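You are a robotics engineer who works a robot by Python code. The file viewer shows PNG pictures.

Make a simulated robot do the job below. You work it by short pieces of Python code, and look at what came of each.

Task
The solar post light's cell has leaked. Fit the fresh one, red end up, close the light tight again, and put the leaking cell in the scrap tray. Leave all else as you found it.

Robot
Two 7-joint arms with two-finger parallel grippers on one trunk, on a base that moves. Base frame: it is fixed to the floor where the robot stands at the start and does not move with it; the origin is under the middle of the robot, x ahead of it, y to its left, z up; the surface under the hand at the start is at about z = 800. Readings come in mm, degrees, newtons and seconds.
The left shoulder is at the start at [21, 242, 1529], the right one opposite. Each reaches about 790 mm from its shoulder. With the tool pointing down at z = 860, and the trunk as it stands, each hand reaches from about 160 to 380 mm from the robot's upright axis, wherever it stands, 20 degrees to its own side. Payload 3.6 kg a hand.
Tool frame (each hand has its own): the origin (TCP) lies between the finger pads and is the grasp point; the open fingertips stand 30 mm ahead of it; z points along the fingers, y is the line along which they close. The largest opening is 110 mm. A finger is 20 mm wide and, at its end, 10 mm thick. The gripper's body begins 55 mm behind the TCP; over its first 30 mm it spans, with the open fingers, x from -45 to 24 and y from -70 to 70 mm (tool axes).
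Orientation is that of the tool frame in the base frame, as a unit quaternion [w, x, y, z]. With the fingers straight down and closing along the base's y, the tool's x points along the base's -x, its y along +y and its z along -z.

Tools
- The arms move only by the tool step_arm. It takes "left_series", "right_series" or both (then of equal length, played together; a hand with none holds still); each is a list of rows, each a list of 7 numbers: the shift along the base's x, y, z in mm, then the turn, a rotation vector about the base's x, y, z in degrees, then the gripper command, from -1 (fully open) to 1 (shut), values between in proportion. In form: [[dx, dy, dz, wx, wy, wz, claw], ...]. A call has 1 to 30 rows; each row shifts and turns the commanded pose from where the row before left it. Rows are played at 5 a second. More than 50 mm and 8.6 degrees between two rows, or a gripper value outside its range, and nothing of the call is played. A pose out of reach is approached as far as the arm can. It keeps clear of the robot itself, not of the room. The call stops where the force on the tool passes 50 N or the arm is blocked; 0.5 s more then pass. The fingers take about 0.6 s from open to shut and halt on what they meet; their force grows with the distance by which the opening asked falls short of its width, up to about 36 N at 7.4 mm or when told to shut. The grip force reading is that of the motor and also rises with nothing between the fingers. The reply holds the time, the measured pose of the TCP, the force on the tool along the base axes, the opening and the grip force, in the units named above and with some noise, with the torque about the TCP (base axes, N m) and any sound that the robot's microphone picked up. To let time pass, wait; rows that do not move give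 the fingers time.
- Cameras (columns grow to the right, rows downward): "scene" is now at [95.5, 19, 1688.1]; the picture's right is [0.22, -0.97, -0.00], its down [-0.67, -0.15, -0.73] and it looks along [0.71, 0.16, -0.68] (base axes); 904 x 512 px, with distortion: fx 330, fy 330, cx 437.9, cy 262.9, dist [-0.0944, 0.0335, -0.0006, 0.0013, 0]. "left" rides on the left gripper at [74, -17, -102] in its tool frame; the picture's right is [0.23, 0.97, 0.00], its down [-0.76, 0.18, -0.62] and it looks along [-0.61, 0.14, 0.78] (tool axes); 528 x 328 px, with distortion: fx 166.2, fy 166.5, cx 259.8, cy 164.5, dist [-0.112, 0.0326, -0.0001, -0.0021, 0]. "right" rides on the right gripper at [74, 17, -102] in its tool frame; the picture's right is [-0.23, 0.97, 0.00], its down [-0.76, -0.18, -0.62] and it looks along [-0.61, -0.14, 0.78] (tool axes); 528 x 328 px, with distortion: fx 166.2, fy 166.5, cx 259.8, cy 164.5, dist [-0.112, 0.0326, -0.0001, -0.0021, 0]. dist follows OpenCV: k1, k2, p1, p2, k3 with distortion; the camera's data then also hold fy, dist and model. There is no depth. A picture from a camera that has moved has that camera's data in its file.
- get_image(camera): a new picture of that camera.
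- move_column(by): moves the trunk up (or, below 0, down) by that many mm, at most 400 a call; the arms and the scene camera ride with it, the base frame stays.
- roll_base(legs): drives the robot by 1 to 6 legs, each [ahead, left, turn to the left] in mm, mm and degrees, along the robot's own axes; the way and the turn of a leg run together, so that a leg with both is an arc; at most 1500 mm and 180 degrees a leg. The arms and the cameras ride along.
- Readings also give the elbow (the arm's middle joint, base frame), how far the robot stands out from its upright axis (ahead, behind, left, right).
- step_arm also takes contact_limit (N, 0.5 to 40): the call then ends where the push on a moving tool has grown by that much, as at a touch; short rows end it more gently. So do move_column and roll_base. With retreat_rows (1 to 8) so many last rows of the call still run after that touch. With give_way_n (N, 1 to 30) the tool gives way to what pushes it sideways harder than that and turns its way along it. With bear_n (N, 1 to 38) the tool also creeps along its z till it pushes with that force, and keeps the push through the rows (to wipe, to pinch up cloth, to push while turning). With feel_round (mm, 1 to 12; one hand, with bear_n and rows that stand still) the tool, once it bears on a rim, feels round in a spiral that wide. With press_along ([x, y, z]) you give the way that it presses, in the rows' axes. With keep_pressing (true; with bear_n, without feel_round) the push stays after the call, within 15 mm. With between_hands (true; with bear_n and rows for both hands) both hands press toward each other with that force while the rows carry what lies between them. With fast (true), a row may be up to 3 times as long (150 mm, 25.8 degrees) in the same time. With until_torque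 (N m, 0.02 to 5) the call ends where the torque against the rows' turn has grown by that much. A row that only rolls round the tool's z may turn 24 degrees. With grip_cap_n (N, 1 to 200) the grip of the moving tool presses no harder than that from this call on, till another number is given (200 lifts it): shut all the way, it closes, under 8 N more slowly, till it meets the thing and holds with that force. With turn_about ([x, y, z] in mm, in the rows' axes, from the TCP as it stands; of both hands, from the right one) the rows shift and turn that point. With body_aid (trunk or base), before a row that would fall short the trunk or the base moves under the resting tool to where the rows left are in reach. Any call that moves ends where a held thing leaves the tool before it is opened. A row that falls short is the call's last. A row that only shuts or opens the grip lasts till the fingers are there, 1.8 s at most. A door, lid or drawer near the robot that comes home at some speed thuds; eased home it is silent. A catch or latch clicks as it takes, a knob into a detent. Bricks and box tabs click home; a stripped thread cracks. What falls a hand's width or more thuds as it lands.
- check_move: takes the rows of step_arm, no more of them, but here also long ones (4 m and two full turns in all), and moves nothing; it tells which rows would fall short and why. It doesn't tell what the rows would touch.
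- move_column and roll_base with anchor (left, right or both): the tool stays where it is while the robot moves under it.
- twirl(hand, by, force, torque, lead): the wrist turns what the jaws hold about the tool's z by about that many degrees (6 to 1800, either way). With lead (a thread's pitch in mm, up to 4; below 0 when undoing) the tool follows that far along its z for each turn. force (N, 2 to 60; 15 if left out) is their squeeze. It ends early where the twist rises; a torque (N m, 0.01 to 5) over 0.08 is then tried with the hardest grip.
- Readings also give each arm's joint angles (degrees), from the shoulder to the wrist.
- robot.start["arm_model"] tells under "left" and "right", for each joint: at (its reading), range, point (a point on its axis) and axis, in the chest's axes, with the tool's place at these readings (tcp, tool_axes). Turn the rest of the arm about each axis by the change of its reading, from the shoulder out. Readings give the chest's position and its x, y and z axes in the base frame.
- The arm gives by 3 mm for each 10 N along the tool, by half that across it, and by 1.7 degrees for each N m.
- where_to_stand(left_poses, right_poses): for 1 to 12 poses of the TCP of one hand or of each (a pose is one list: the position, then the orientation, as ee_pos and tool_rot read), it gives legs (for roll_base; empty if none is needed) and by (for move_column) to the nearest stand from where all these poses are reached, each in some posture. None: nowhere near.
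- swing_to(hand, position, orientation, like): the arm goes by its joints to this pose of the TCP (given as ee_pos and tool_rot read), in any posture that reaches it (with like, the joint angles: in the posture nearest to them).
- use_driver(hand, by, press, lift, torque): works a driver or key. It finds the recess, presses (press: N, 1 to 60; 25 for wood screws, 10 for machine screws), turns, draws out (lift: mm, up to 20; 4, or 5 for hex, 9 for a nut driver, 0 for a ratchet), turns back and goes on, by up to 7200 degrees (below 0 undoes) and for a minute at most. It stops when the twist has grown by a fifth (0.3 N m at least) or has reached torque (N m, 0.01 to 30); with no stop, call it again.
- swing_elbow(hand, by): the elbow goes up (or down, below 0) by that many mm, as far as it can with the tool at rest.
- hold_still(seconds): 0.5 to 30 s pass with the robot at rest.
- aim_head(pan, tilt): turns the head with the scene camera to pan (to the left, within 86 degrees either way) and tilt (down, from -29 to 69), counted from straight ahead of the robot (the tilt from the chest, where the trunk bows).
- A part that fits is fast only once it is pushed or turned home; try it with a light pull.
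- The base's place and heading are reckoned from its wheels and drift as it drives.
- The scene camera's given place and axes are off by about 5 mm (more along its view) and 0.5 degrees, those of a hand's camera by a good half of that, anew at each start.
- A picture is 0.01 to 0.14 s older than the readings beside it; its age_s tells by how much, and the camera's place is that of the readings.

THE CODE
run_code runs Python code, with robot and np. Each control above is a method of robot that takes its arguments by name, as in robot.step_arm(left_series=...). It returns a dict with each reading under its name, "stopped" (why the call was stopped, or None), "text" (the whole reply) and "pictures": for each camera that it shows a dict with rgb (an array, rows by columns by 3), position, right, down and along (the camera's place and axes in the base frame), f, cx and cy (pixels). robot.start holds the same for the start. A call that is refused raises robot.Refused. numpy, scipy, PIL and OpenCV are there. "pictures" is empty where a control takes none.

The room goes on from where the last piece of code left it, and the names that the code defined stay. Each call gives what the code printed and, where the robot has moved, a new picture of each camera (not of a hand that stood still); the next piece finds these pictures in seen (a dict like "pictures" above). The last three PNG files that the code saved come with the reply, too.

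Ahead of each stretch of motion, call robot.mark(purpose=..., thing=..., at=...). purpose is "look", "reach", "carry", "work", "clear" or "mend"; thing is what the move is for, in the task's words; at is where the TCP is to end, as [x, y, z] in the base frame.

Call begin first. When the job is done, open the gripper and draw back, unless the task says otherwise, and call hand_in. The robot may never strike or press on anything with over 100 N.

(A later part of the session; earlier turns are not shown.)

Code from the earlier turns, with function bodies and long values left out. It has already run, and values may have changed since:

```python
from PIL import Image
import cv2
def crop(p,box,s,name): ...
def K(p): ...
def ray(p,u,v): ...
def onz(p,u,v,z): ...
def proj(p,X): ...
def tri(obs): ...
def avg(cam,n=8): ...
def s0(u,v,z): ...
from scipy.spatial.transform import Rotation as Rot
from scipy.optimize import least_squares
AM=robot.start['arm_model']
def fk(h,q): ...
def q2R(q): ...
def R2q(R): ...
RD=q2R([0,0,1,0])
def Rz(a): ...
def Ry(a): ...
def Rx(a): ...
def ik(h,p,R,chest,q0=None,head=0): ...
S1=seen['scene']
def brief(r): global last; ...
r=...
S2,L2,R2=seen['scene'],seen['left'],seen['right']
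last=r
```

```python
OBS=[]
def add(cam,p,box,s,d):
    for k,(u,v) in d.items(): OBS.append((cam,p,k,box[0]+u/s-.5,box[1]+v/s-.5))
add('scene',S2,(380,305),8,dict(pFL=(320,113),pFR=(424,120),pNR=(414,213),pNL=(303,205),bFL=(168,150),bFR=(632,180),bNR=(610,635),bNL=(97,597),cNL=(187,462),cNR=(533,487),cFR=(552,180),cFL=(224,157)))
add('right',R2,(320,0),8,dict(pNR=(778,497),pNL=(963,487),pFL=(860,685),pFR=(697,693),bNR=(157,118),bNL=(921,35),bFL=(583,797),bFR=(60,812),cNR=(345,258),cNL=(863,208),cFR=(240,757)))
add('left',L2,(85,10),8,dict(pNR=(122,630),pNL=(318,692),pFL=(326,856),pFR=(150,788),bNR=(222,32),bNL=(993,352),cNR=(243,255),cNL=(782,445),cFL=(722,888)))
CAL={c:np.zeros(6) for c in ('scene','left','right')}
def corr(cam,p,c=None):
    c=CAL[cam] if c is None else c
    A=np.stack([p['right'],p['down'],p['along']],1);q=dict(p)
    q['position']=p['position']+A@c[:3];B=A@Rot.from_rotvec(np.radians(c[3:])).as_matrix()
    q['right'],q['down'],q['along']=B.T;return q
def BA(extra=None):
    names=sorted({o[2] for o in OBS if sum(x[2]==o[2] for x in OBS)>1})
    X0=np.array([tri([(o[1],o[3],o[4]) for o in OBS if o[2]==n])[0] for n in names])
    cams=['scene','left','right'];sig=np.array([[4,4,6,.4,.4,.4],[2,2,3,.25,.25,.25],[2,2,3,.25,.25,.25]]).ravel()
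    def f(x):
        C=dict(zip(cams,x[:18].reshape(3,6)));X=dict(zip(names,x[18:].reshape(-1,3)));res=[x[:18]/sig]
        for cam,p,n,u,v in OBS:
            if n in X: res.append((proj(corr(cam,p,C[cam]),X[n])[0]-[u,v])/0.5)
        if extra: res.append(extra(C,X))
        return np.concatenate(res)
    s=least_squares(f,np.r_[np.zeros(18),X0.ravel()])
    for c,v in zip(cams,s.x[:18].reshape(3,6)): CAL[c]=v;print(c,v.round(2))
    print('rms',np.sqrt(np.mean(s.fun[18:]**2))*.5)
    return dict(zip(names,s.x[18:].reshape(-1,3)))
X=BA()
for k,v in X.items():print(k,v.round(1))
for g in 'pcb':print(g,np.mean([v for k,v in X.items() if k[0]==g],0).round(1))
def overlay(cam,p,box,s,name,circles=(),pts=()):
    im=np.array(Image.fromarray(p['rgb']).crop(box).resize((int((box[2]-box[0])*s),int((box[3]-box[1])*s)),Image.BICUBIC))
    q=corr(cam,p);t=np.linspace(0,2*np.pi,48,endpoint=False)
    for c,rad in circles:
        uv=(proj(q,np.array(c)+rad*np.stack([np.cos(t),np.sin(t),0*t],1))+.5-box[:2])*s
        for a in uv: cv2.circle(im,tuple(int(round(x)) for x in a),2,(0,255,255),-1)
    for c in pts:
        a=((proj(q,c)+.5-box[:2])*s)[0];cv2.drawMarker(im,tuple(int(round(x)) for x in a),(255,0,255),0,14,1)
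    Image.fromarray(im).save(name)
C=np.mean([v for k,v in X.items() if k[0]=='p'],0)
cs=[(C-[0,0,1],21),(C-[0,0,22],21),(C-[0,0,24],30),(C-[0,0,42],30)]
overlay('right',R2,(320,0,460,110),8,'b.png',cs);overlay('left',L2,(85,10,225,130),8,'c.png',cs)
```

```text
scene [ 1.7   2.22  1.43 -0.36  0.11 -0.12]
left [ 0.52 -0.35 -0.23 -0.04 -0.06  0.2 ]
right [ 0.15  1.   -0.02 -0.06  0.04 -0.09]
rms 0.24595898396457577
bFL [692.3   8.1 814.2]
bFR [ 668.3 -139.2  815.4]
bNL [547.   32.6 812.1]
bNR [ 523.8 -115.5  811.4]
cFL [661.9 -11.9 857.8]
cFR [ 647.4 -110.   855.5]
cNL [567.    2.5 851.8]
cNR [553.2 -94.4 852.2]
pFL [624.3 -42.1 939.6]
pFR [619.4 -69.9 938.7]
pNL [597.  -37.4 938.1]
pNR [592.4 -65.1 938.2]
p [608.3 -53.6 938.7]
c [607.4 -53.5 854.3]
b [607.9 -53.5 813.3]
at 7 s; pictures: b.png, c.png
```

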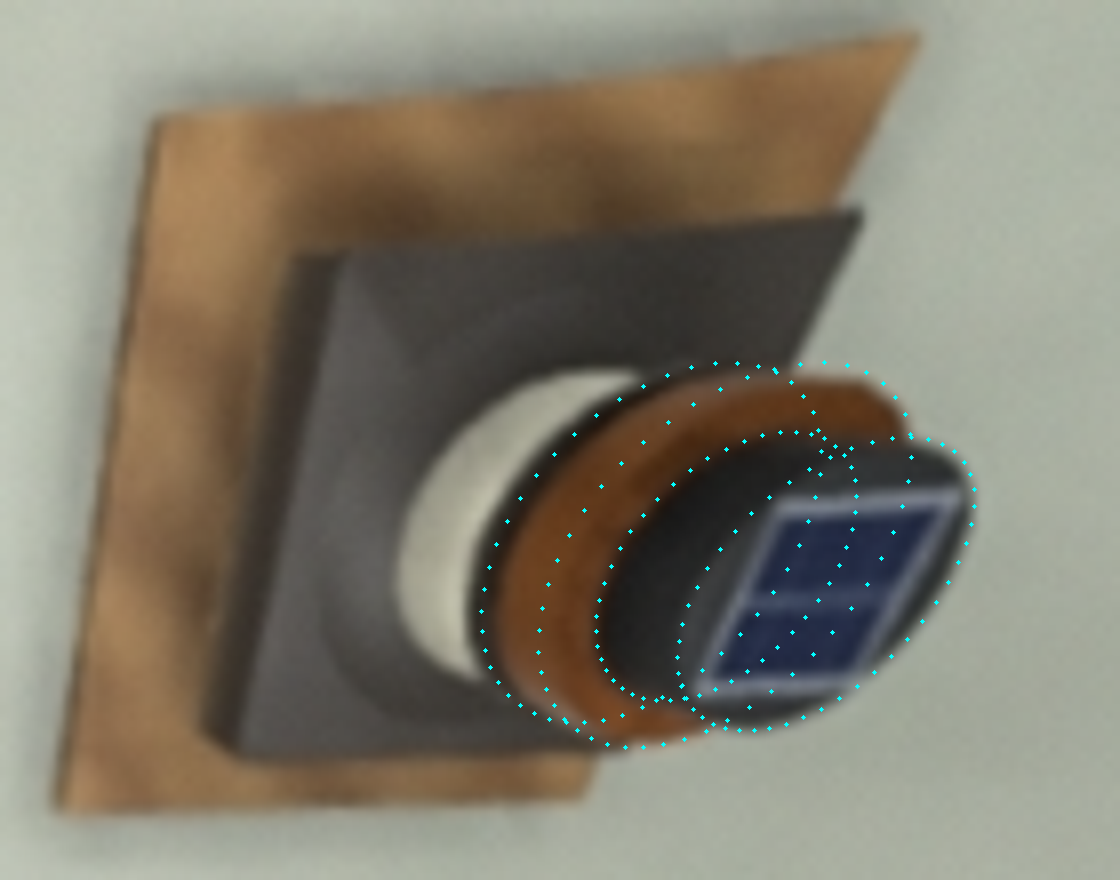

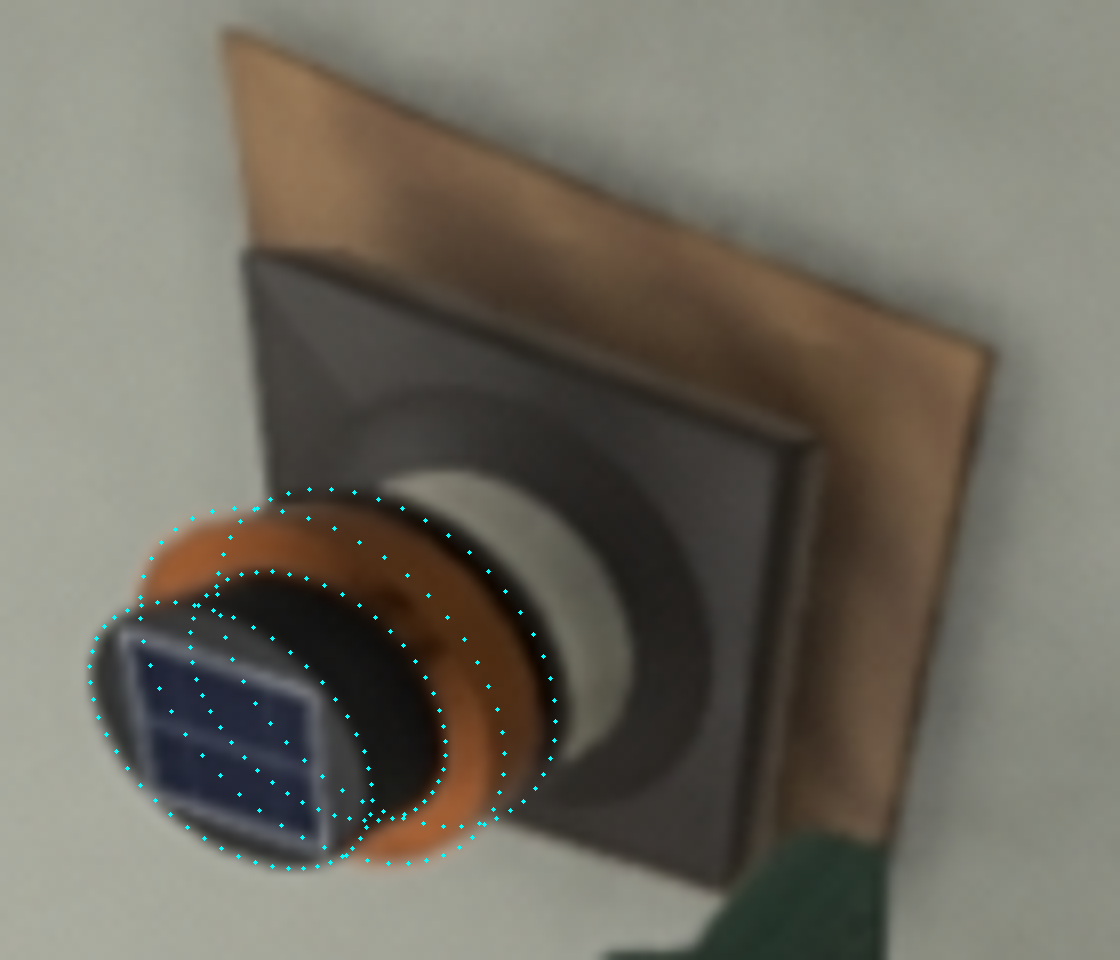

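```python
CLAW={'left':-1.,'right':-1.}
def claw(w): return float(np.clip(1-w/55,-1,1))
def pose(h): return np.array(last[h+'_ee_pos'],float),q2R(last[h+'_tool_rot'])
from scipy.interpolate import PchipInterpolator
def rows(h,pts,R=None,w=None,n=None,v=30,rot_end=1.0):
    p0,R0_=pose(h);pts=np.vstack([p0,np.atleast_2d(np.array(pts,float))])
    d=np.r_[0,np.cumsum(np.linalg.norm(np.diff(pts,axis=0),axis=1)+1e-6)]
    rv=np.zeros(3) if R is None else Rot.from_matrix(R@R0_.T).as_rotvec(degrees=True)
    if n is None: n=int(max(2,np.ceil(d[-1]/v*1.2),np.ceil(np.linalg.norm(rv)/5.5/rot_end)))
    t=np.linspace(0,1,n+1);s=t*t*(3-2*t)*.8+.2*t
    tr=np.clip(t/rot_end,0,1);sr=tr*tr*(3-2*tr)*.8+.2*tr
    path=PchipInterpolator(d/d[-1],pts,axis=0)(s)
    c0=CLAW[h];c1=c0 if w is None else claw(w)
    return [[*map(float,path[i+1]-path[i]),*map(float,rv*(sr[i+1]-sr[i])),float(np.clip(c0+(c1-c0)*min(1,(i+1)/max(1,n*.6)),-1,1))] for i in range(n)]
def play(L=None,R=None,**k):
    a={}
    if L is not None:a['left_series']=L
    if R is not None:a['right_series']=R
    r=robot.step_arm(**a,**k)
    if L is not None:CLAW['left']=L[-1][6]
    if R is not None:CLAW['right']=R[-1][6]
    brief(r);return r
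AX=np.array([608.,-53.5])
Ls=rows('left',[*AX,995],Rz(-30)@RD,w=66)
print(robot.check_move(left_series=Ls)['text'])
```

```text
every row is in reach
at 7 s; pictures: scene
```

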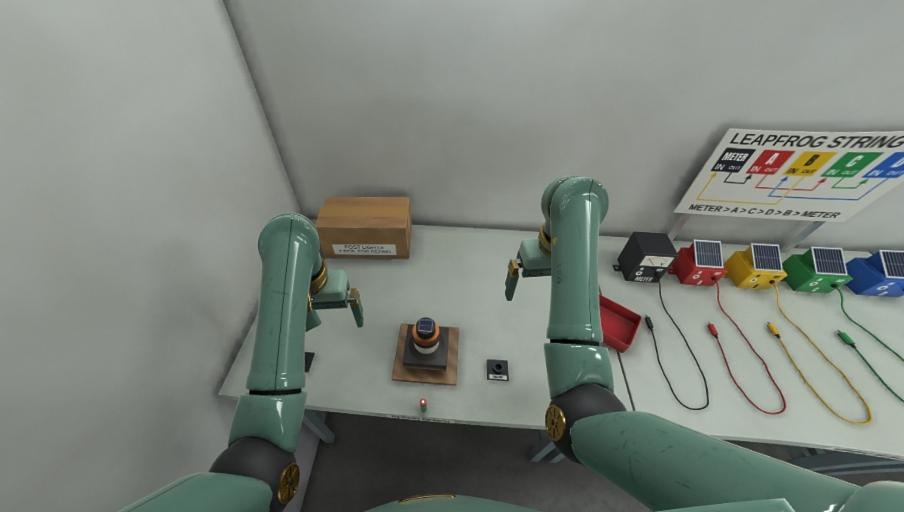

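```python
robot.mark(purpose="reach",thing="the light's cap",at=[608,-53.5,950])
r=play(L=Ls)
r=robot.move_column(by=-75,anchor="left");brief(r);print(r['chest position'],r['stands out'])
```

```text
t 8.6 stopped: None
  left [607.6, -52.6, 995.9] [-0.003, 0.259, 0.966, 0.002] F [-0.3, -0.5, -0.3] T [0.02, 0.02, -0.01] w 65.9 g 0.0 q [38.9, -14.3, -33.0, 58.3, 50.7, -120.3, 46.7]
  right [604.4, -273.4, 1060.5] [0.0, 0.001, 1.0, 0.0] F [0.3, 0.2, 0.5] T [-0.03, 0.04, 0.0] w 110.1 g 0.0 q [29.3, -9.9, 9.2, 91.8, 92.2, 162.7, 96.3]
  >> left joints allow a turn about the tool's z of: [230.0, -10.0]
t 9.8 stopped: None
  left [605.0, -54.0, 996.9] [-0.003, 0.259, 0.966, 0.001] F [0.6, -0.3, -0.4] T [0.01, 0.0, 0.01] w 65.9 g 0.1 q [38.5, -15.7, -29.8, 65.5, 54.7, -132.0, 52.8]
  right [604.0, -272.8, 1028.3] [0.0, 0.001, 1.0, 0.0] F [1.2, -0.8, 0.0] T [0.02, -0.02, 0.03] w 110.1 g 0.0 q [29.6, -11.0, 10.2, 93.0, 89.4, 164.0, 93.7]
  >> left hand out of reach, approached as far as the arm can: row 1
[151.6, -38.1, 1366.4] [517.0, 302.0, 308.0, 305.0]
at 10 s; pictures: scene, right, left
```

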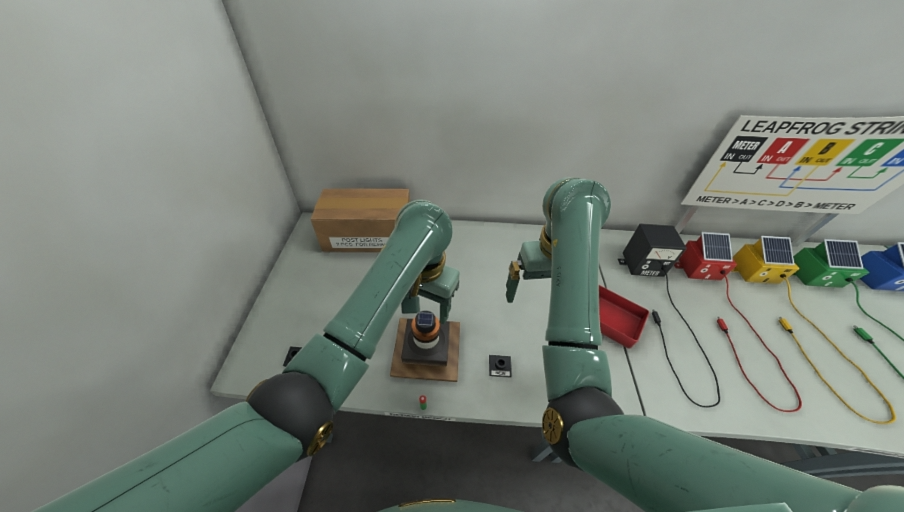

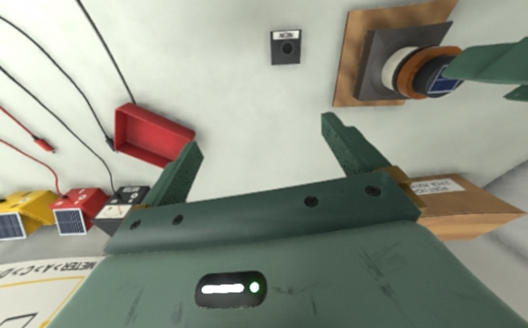

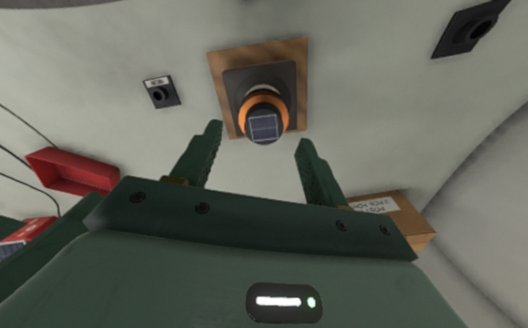

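```python
S3,L3,R3=seen['scene'],seen['left'],seen['right']
p,Rl=pose('left')
tips=[p+Rl@np.array([x,y,30]) for y in(-33,33) for x in (-10,0,10)]
overlay('left',L3,(190,25,330,160),7,'a.png',[([*AX,938],20)],tips+[X[k] for k in X])
overlay('right',R3,(320,0,528,120),5.5,'b.png',[([*AX,938],20)],tips+[X[k] for k in X])
print(robot.get_image(camera='left')['text'])
```

```text
taken
at 10 s; pictures: a.png, b.png
```

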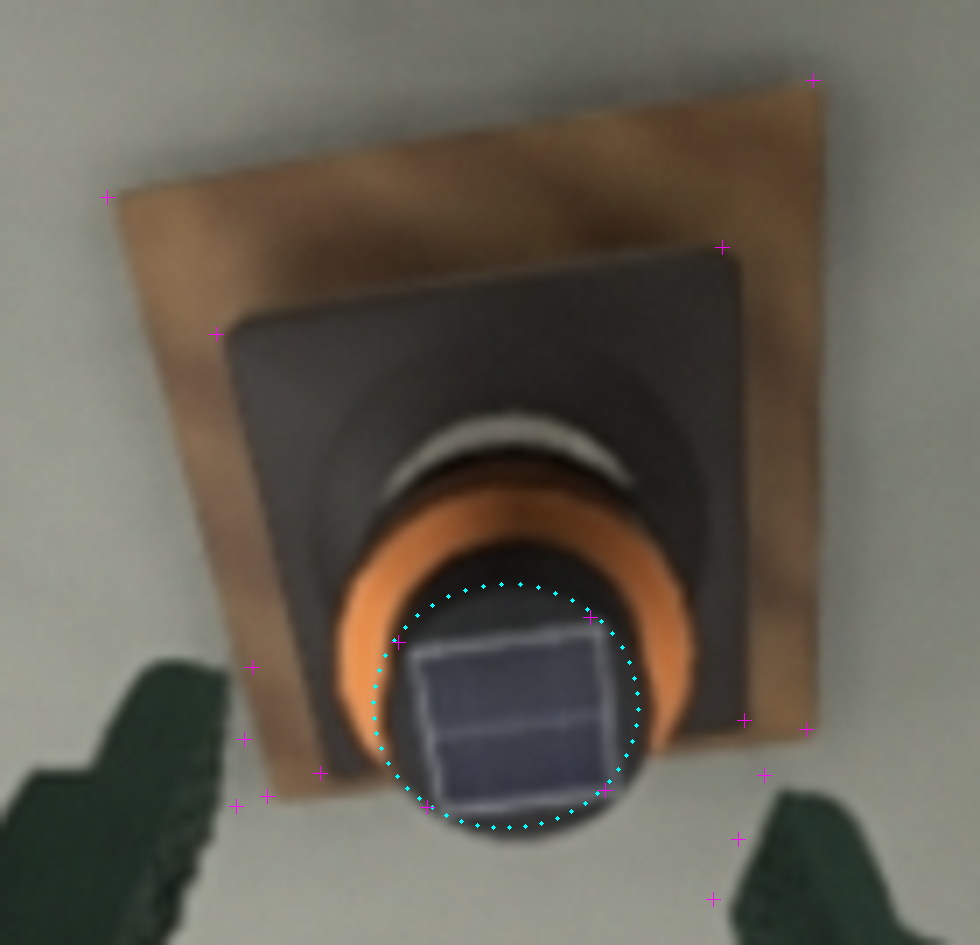

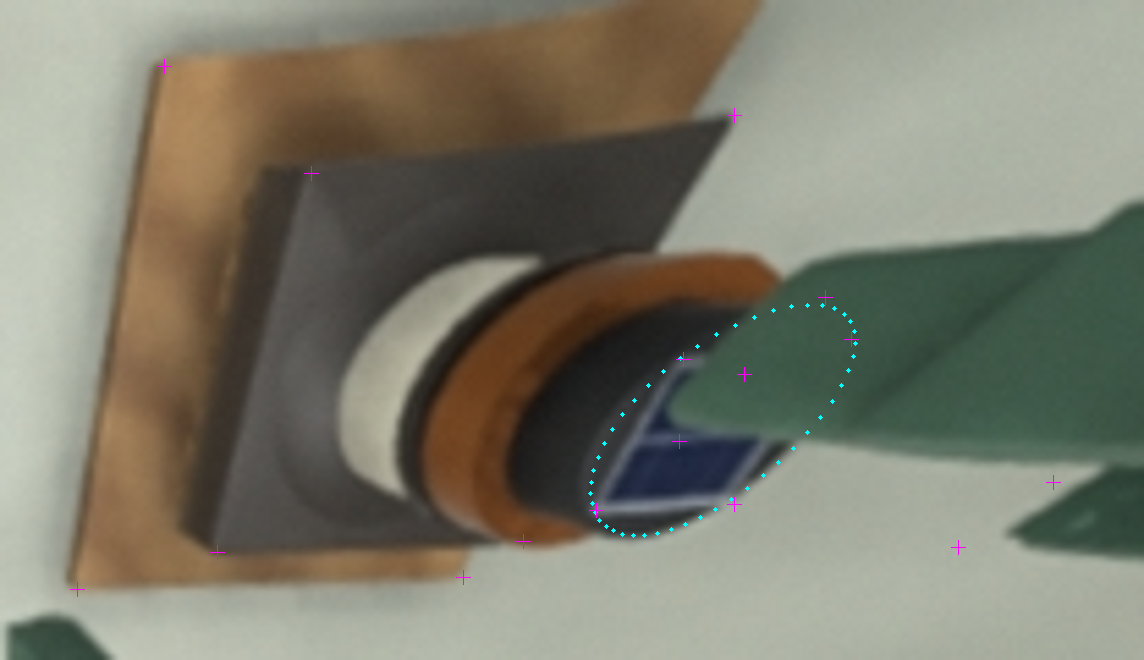

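```python
for i in range(4):
    g=robot.get_image(camera='left');q=g['pictures']['left'];print(q['position'],q['along'],q['age_s'],list(g.keys())[:6])
print(L3['position'],Rl.T@(L3['position']-p))
add('left',L3,(190,25),7,dict(pNR=(408,650),pNL=(602,624),pFL=(617,794),pFR=(440,812),bNR=(115,197),bNL=(826,83),bFL=(817,736),bFR=(275,800),cNR=(226,338),cNL=(738,256),cFL=(750,727),cFR=(327,780)))
add('right',R3,(320,0),5.5,dict(pFR=(598,511),bNR=(161,62),bFL=(468,572),bFR=(73,586),cNR=(310,168),cNL=(738,112),cFR=(213,549)))
X=BA()
for g in 'pcb':print(g,np.mean([v for k,v in X.items() if k[0]==g],0).round(1))
```

```text
[ 534.1  -34.  1100.2] [ 0.5931 -0.1783 -0.7851] 0.033 ['stopped', 'text', 'taken', 'pictures']
[ 534.1  -34.  1100.2] [ 0.5931 -0.1783 -0.7851] 0.033 ['stopped', 'text', 'taken', 'pictures']
[ 534.1  -34.  1100.2] [ 0.5931 -0.1783 -0.7851] 0.033 ['stopped', 'text', 'taken', 'pictures']
[ 534.1  -34.  1100.2] [ 0.5931 -0.1783 -0.7851] 0.033 ['stopped', 'text', 'taken', 'pictures']
[ 534.1  -34.  1100.2] [  72.04623108  -18.11275335 -102.85411393]
scene [ 1.54  1.76  4.44 -0.32  0.18 -0.09]
left [-1.21  0.12  0.72  0.03 -0.21  0.04]
right [ 0.9   1.72  0.63 -0.1   0.14 -0.03]
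rms 0.2944388192056384
p [608.8 -54.4 940.8]
c [608.  -54.4 857.1]
b [608.  -54.5 816.8]
at 10 s; pictures: none, as the robot has not moved
```

```python
OFF={};RC={}
for h in ('left','right'):
    p0=robot.start['pictures'][h];R0_=q2R(robot.start[h+'_tool_rot'])
    OFF[h]=R0_.T@(p0['position']-np.array(robot.start[h+'_ee_pos']));RC[h]=R0_.T@np.stack([p0['right'],p0['down'],p0['along']],1)
def cam2tool(h,q):
    A=np.stack([q['right'],q['down'],q['along']],1);Rt=Rot.from_matrix(A@RC[h].T).as_matrix();return q['position']-Rt@OFF[h],Rt
def pic(c): return robot.get_image(camera=c)['pictures'][c]
def pose(h): return cam2tool(h,pic(h))
def show(h):
    p,Rt=pose(h);print(h,'settled',p.round(1),'yaw,pitch,roll',Rot.from_matrix(Rt@RD.T).as_euler('zyx',degrees=True).round(2))
show('left')
r=play(L=rows('left',[608.5,-54.3,952],Rz(-30)@RD,w=60,n=4));show('left')
r=play(L=[[0,0,0,0,0,0,1]]+[[0,0,0,0,0,0,1]]*2);show('left')
```

```text
left settled [607.5 -55.4 998.7] yaw,pitch,roll [-29.99   0.22   0.15]
t 11.1 stopped: None
  left [606.8, -51.0, 947.4] [0.003, 0.259, 0.966, 0.002] F [-0.1, -0.2, 0.2] T [-0.05, -0.03, -0.02] w 60.3 g 0.1 q [39.2, -12.6, -36.3, 57.9, 51.4, -116.7, 46.4]
  right [603.8, -272.6, 1028.0] [0.0, 0.001, 1.0, 0.0] F [-0.6, 0.1, 0.7] T [-0.02, -0.01, 0.0] w 110.1 g 0.0 q [29.5, -10.9, 10.2, 93.0, 89.4, 164.1, 93.7]
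  >> left joints allow a turn about the tool's z of: [220.0, -30.0]
left settled [608.6 -53.4 949.2] yaw,pitch,roll [-30.06  -0.28   0.18]
t 12.0 stopped: None
  left [608.6, -49.4, 946.9] [0.003, 0.259, 0.966, 0.003] F [1.9, 2.7, 0.3] T [-0.04, -0.07, 0.02] w 40.3 g 35.7 q [39.2, -12.5, -36.3, 58.0, 51.3, -116.6, 46.3]
  right [604.1, -272.3, 1027.9] [0.0, 0.001, 1.0, 0.0] F [-0.1, 0.5, 0.1] T [0.0, 0.01, 0.03] w 110.1 g 0.1 q [29.5, -10.9, 10.2, 93.0, 89.4, 164.1, 93.7]
  >> left joints allow a turn about the tool's z of: [220.0, -30.0]
left settled [608.7 -51.7 949.6] yaw,pitch,roll [-30.01  -0.24   0.22]
at 12 s; pictures: scene, left
```

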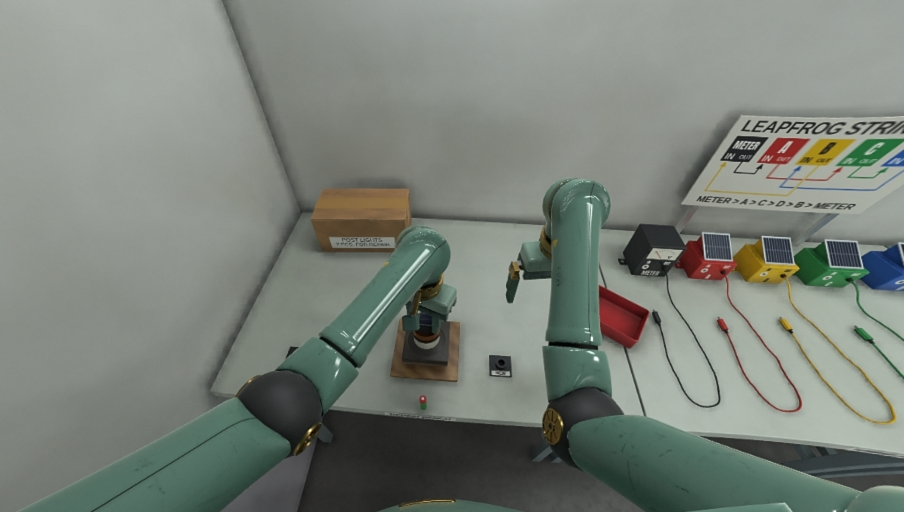

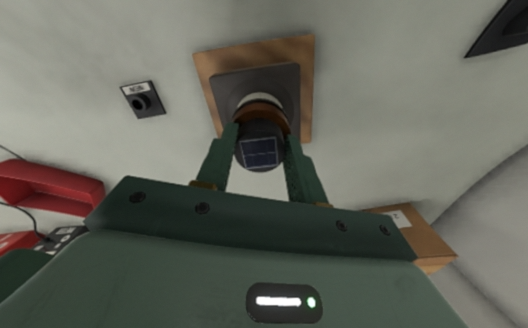

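```python
for h in ('left','right'):
    q=pic(h);Rt=q2R(last[h+'_tool_rot']);print(h,OFF[h],(Rt.T@(q['position']-last[h+'_ee_pos'])).round(1),Rot.from_matrix(Rt@RD.T).as_euler('zyx',degrees=True).round(2));show(h)
print(R2['position'],R3['position'],pic('right')['position'],L2['position'])
print(last['pictures'].keys(),[ (k,v['position']) for k,v in last['pictures'].items()])
L4,R4=pic('left'),pic('right')
overlay('right',R4,(320,0,528,120),5.5,'b.png',[],[X[k] for k in X])
overlay('left',L4,(180,25,340,195),6,'a.png',[],[X[k] for k in X])
```

```text
left [  74.7  -18.1 -101.2] [  73.2  -19.9 -104.2] [-30.02  -0.42   0.24]
left settled [608.7 -51.7 949.6] yaw,pitch,roll [-30.01  -0.24   0.22]
right [  75.93144817   15.64816855 -101.1       ] [  73.9   16.1 -103.7] [-0.11  0.   -0.  ]
right settled [ 606.  -271.8 1030.4] yaw,pitch,roll [-0.02  0.07  0.01]
[ 530.3 -255.2 1164.9] [ 530.  -256.6 1132. ] [ 530.2 -256.1 1131.6] [ 508.6  112.4 1139.1]
dict_keys([]) []
at 12 s; pictures: b.png, a.png
```

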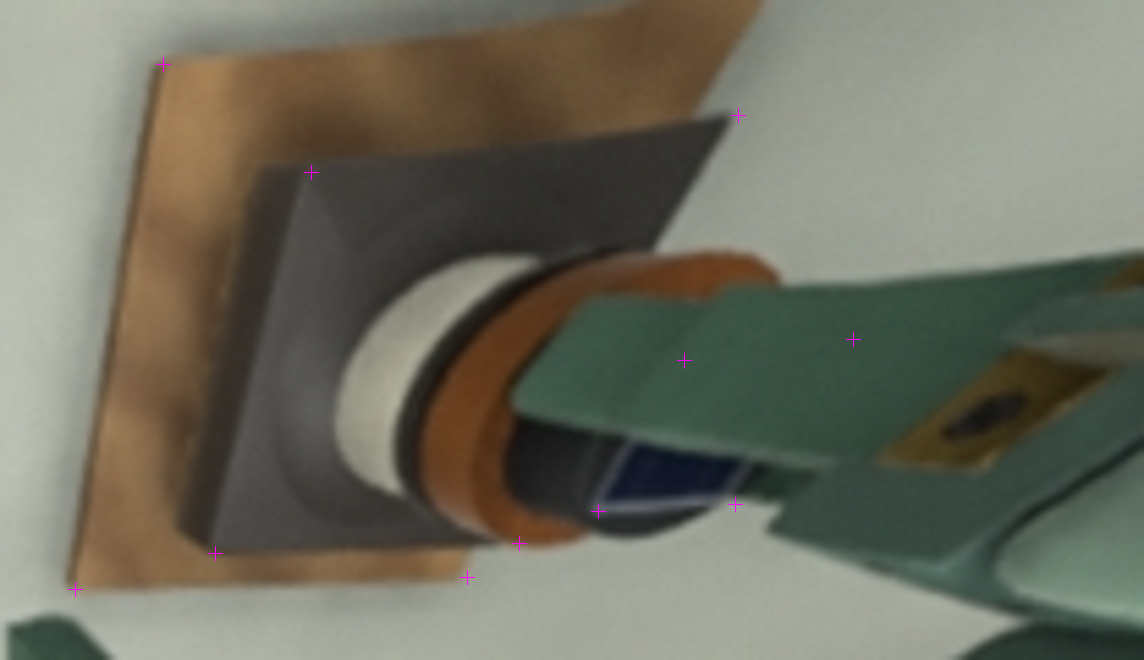

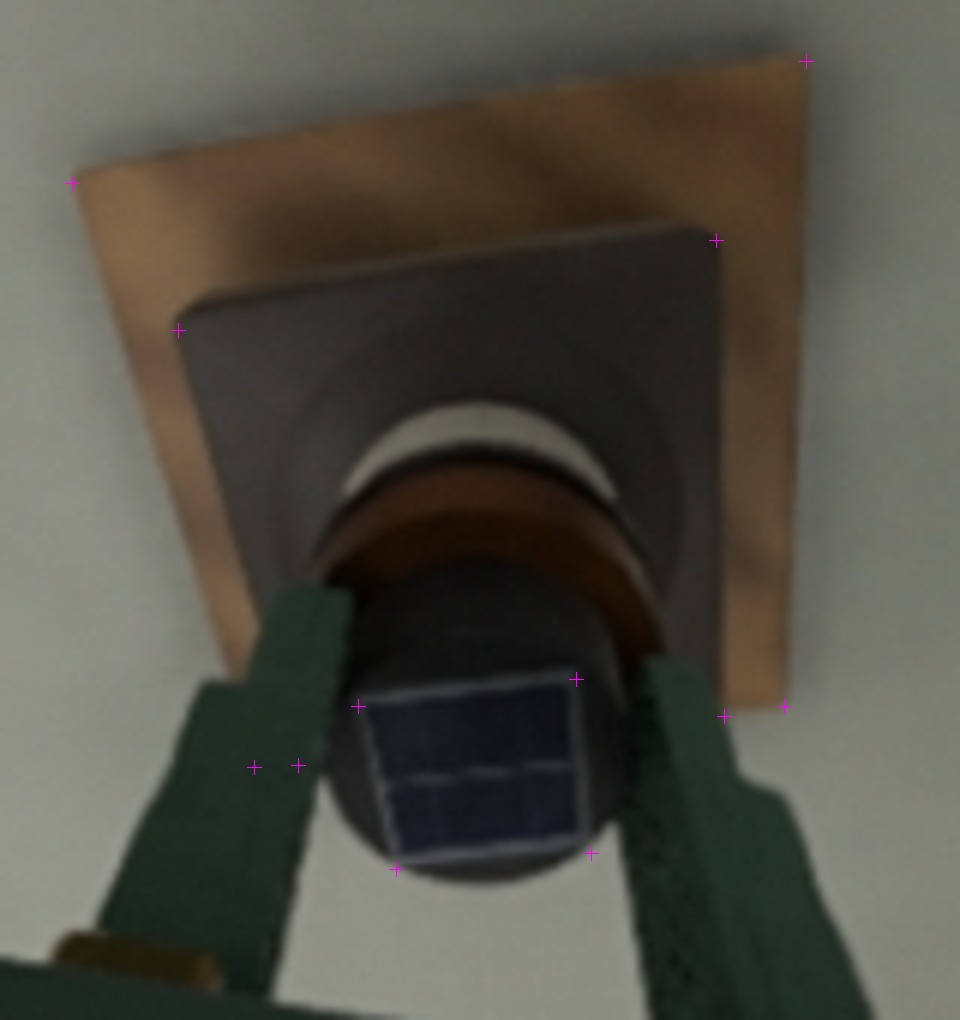

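```python
GRIP0=pose('left');GRIP0r=np.array(last['left_ee_pos'])
robot.mark(purpose="work",thing="the light's cap",at=[608.6,-50,947])
r=play(L=[[0,0,0,0,0,4,1]]*3,until_torque=1.0);show('left')
L5,R5=pic('left'),pic('right')
overlay('right',R5,(320,0,528,120),5.5,'b.png',[],[X[k] for k in X])
overlay('left',L5,(180,25,340,195),6,'a.png',[],[X[k] for k in X])
```

```text
t 12.9 stopped: None
  left [609.1, -52.2, 947.1] [0.004, 0.164, 0.987, 0.0] F [3.3, 1.8, 0.2] T [-0.06, -0.07, -0.07] w 40.2 g 34.9 q [38.4, -13.6, -34.0, 58.1, 48.8, -116.8, 56.4]
  right [604.9, -273.5, 1026.8] [0.0, 0.001, 1.0, 0.0] F [0.1, -0.3, 0.5] T [0.03, 0.02, -0.02] w 110.1 g 0.1 q [29.5, -10.9, 10.2, 93.0, 89.4, 164.1, 93.7]
  >> left joints allow a turn about the tool's z of: [240.0, -20.0]
left settled [608.7 -50.7 949.7] yaw,pitch,roll [-18.77  -0.48   0.21]
at 13 s; pictures: scene, left, b.png, a.png
```

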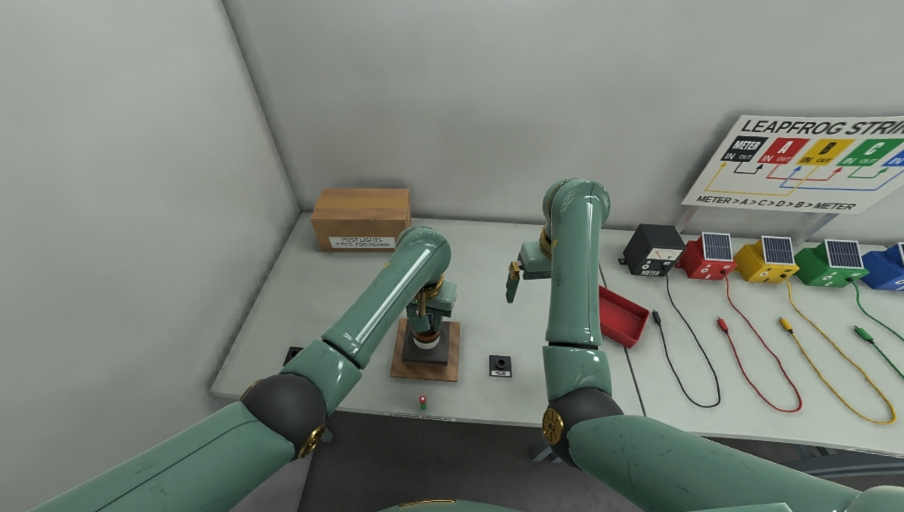

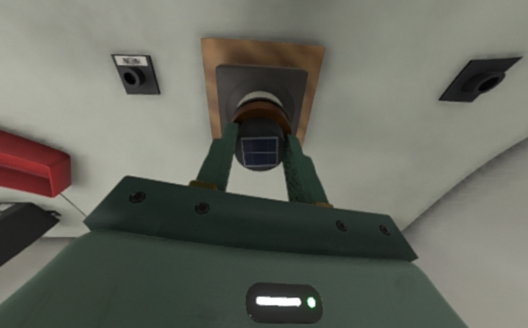

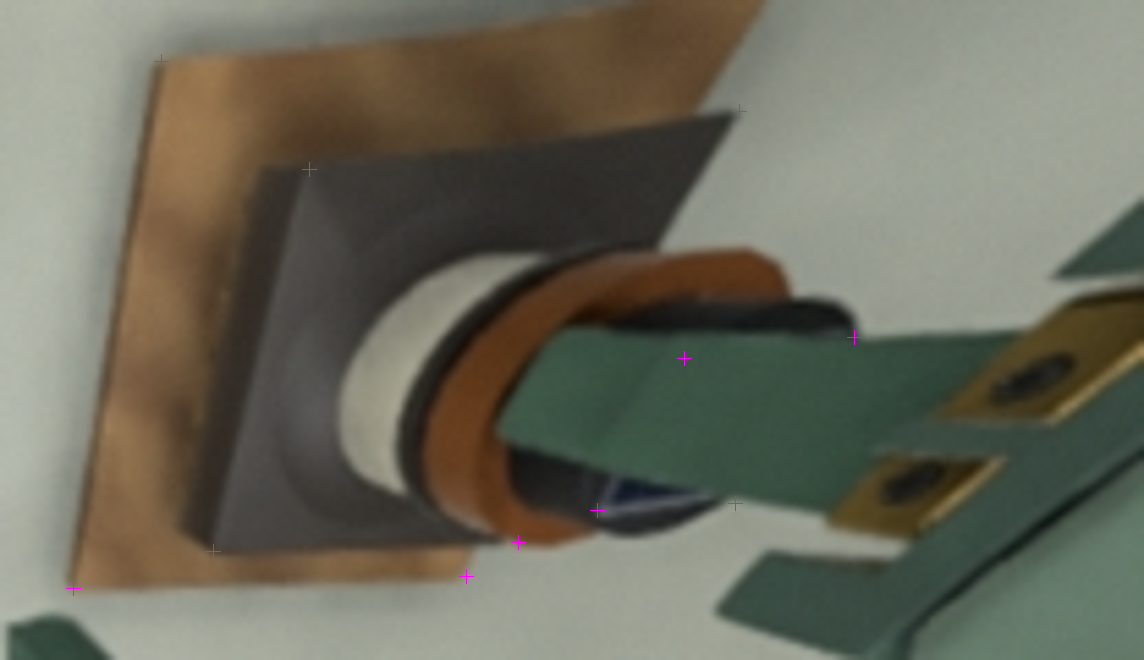

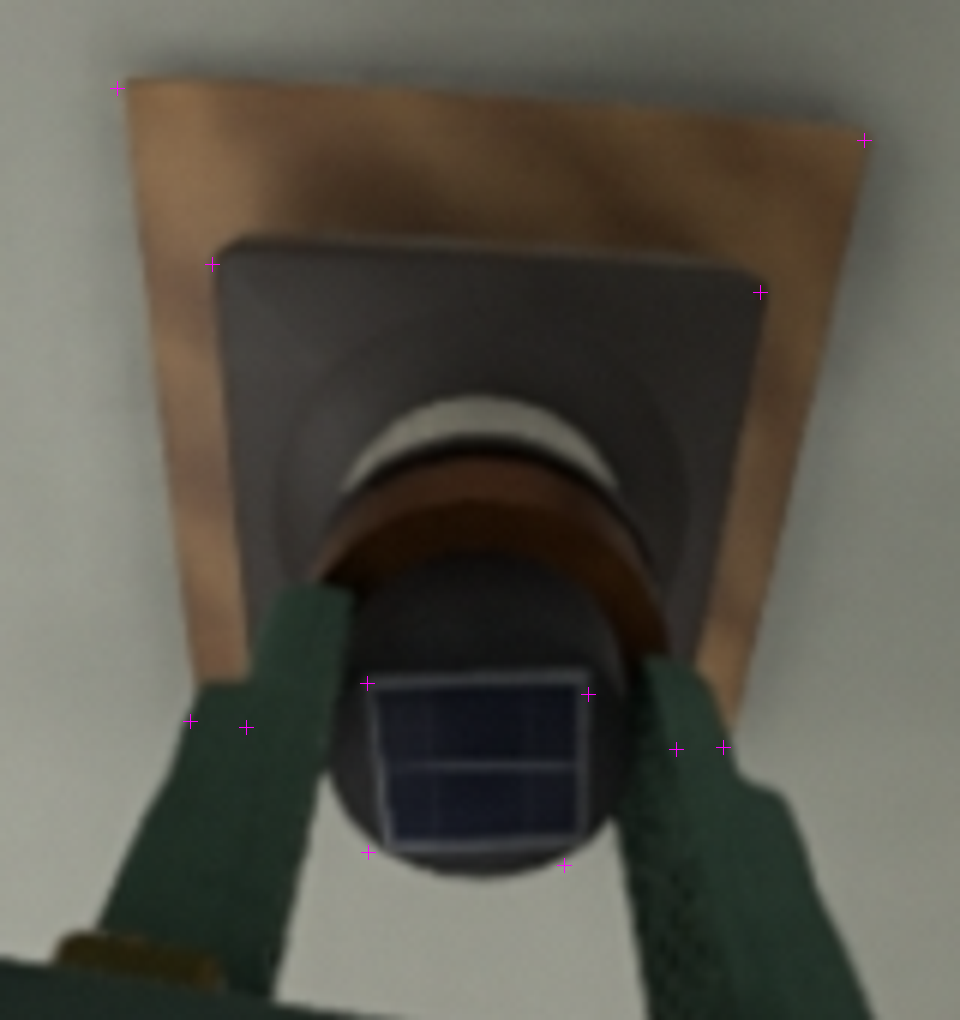

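```python
r=robot.twirl(hand='left',by=-900,force=30,torque=1.0,lead=-3);brief(r);show('left')
L6,R6=pic('left'),pic('right')
overlay('right',R6,(320,0,528,120),5.5,'b.png',[],[X[k] for k in X])
overlay('left',L6,(180,25,340,195),6,'a.png',[],[X[k] for k in X])
```

```text
t 63.5 stopped: None
  left [612.4, -51.2, 955.0] [0.0, 0.987, -0.161, 0.003] F [-0.5, -0.9, 0.6] T [0.0, 0.03, -0.01] w 61.2 g 0.0 q [54.2, -1.8, -68.3, 58.0, 79.3, -104.3, -112.1]
  right [603.7, -272.7, 1027.8] [0.0, 0.001, 1.0, 0.0] F [-0.1, -1.1, 0.1] T [0.01, -0.02, -0.01] w 110.1 g 0.1 q [29.6, -10.9, 10.1, 93.1, 89.2, 164.4, 93.4]
  >> fingers rolled: -900.0
  >> strokes: 7
left settled [610.2 -51.9 957.1] yaw,pitch,roll [ 1.6131e+02 -2.3000e-01 -3.0000e-02]
at 64 s; pictures: scene, left, b.png, a.png
```

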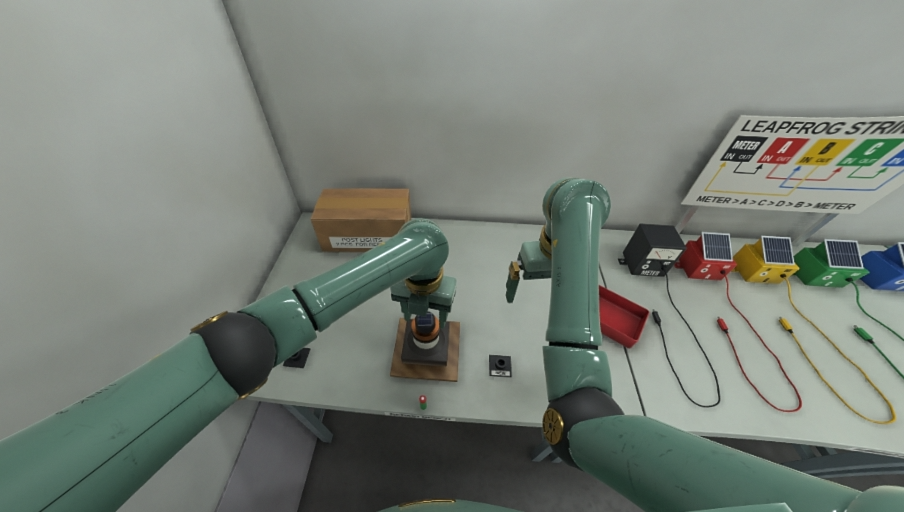

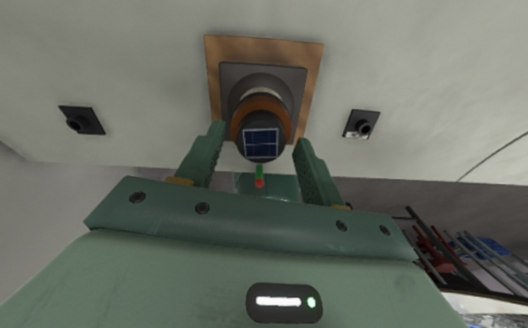

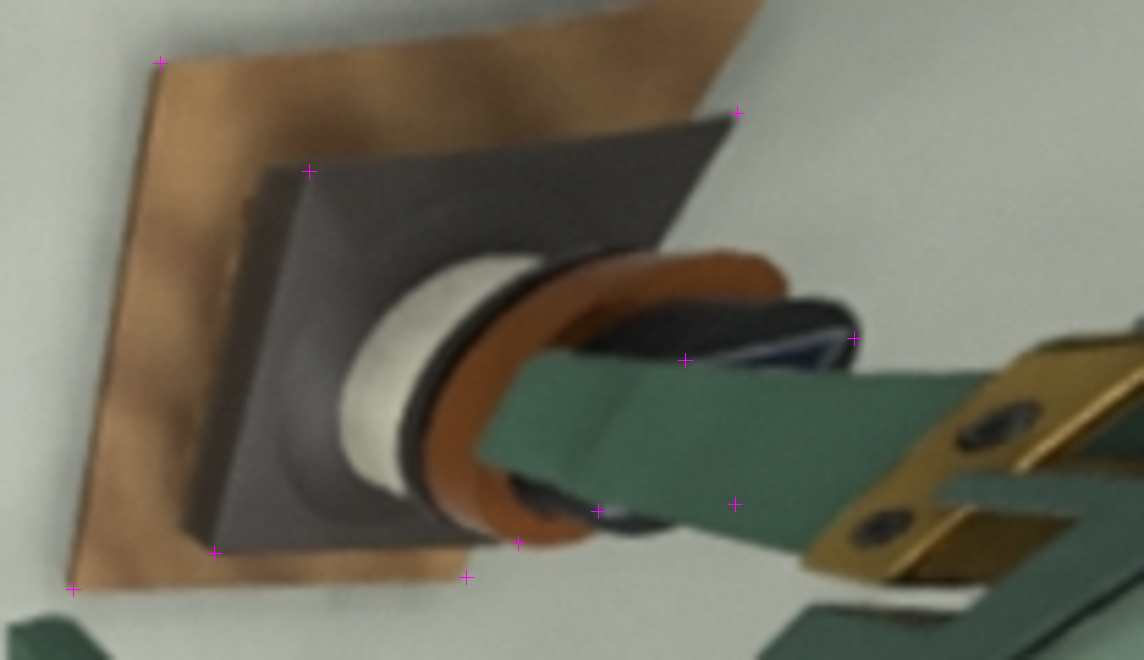

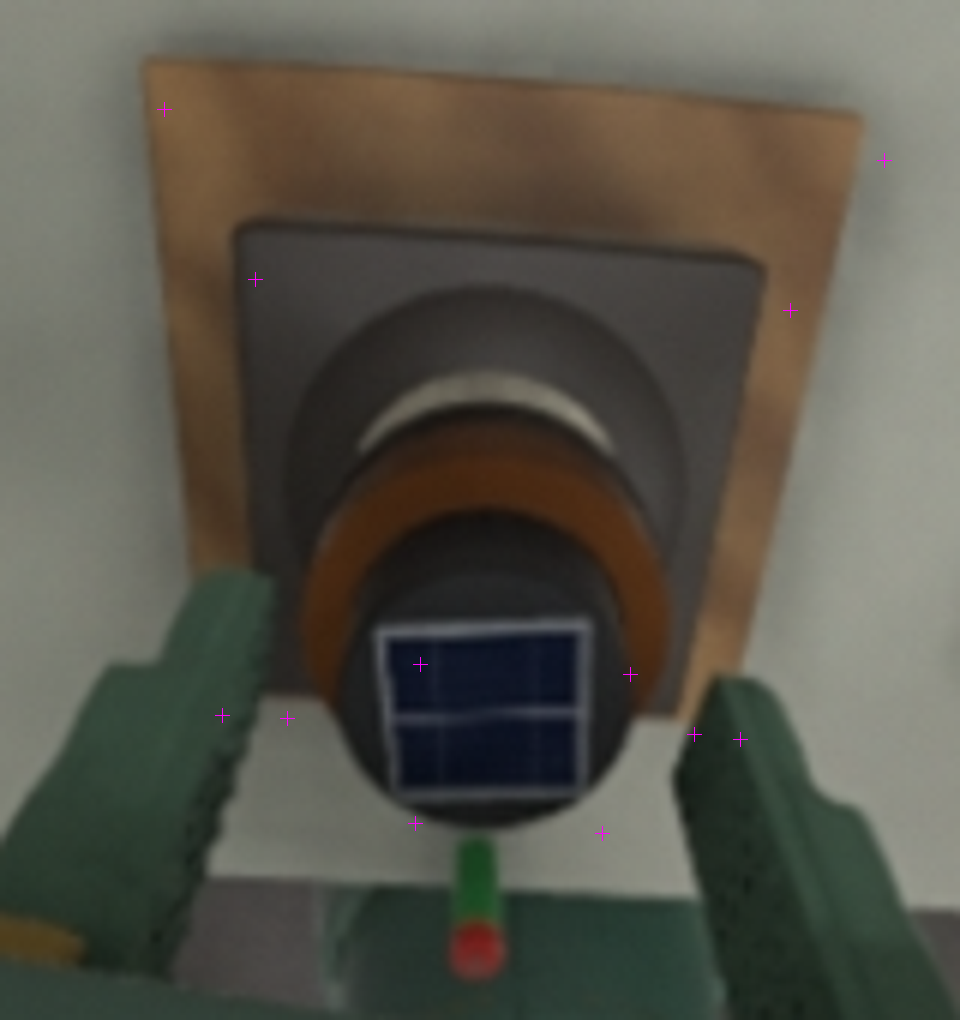

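```python
print(last['text'])
def enh(p,box,s,name,g=0.5):
    a=p['rgb'][box[1]:box[3],box[0]:box[2]].astype(float)/255
    a=(np.clip(a*1.6,0,1)**g*255).astype(np.uint8)
    im=Image.fromarray(a).resize((int(a.shape[1]*s),int(a.shape[0]*s)),Image.LANCZOS)
    if name: im.save(name)
    return np.array(im)
Image.fromarray(np.hstack([enh(p,(222,80,300,180),6,None) for p in (L3,L4,L6)])).save('a.png')
S6=pic('scene')
Image.fromarray(np.hstack([enh(p,(400,300,452,360),12,None) for p in (S3,S6)])).save('b.png')
Image.fromarray(np.hstack([enh(L2,(90,60,175,125),8,None),enh(R2,(362,35,447,100),8,None)])).save('c.png')
```

```text
time_s: 63.5
left_ee_pos: [612.4, -51.2, 955.0]
left_tool_rot: [0.0, 0.987, -0.161, 0.003]
left_ft_force: [-0.5, -0.9, 0.6]
left_mean force: [0.35, -0.35, -1.77]
left_wrist_torque: [0.0, 0.03, -0.01]
left_width: 61.2
left_grasp_force: 0.0
left_joint angles: [54.2, -1.8, -68.3, 58.0, 79.3, -104.3, -112.1]
left_elbow: [423.9, 165.3, 1183.1]
right_ee_pos: [603.7, -272.7, 1027.8]
right_tool_rot: [0.0, 0.001, 1.0, 0.0]
right_ft_force: [-0.1, -1.1, 0.1]
right_mean force: [0.07, -0.08, 0.06]
right_wrist_torque: [0.01, -0.02, -0.01]
right_width: 110.1
right_grasp_force: 0.1
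right_joint angles: [29.6, -10.9, 10.1, 93.1, 89.2, 164.4, 93.4]
right_elbow: [341.7, -224.1, 1107.9]
trunk travel left (down, up): [-479.0, 284.0]
robot x, y, heading: [140.6, -38.9, 0.0]
stands out: [572.0, 302.0, 302.0, 305.0]
chest position: [152.9, -38.5, 1365.8]
chest axes: [[0.9994, 0.0006, -0.035], [-0.0006, 1.0, 0.0], [0.035, 0.0, 0.9994]]
head pan, tilt: [-5.1, 48.0]
fingers rolled: -900.0
strokes: 7
at 64 s; pictures: a.png, b.png, c.png
```

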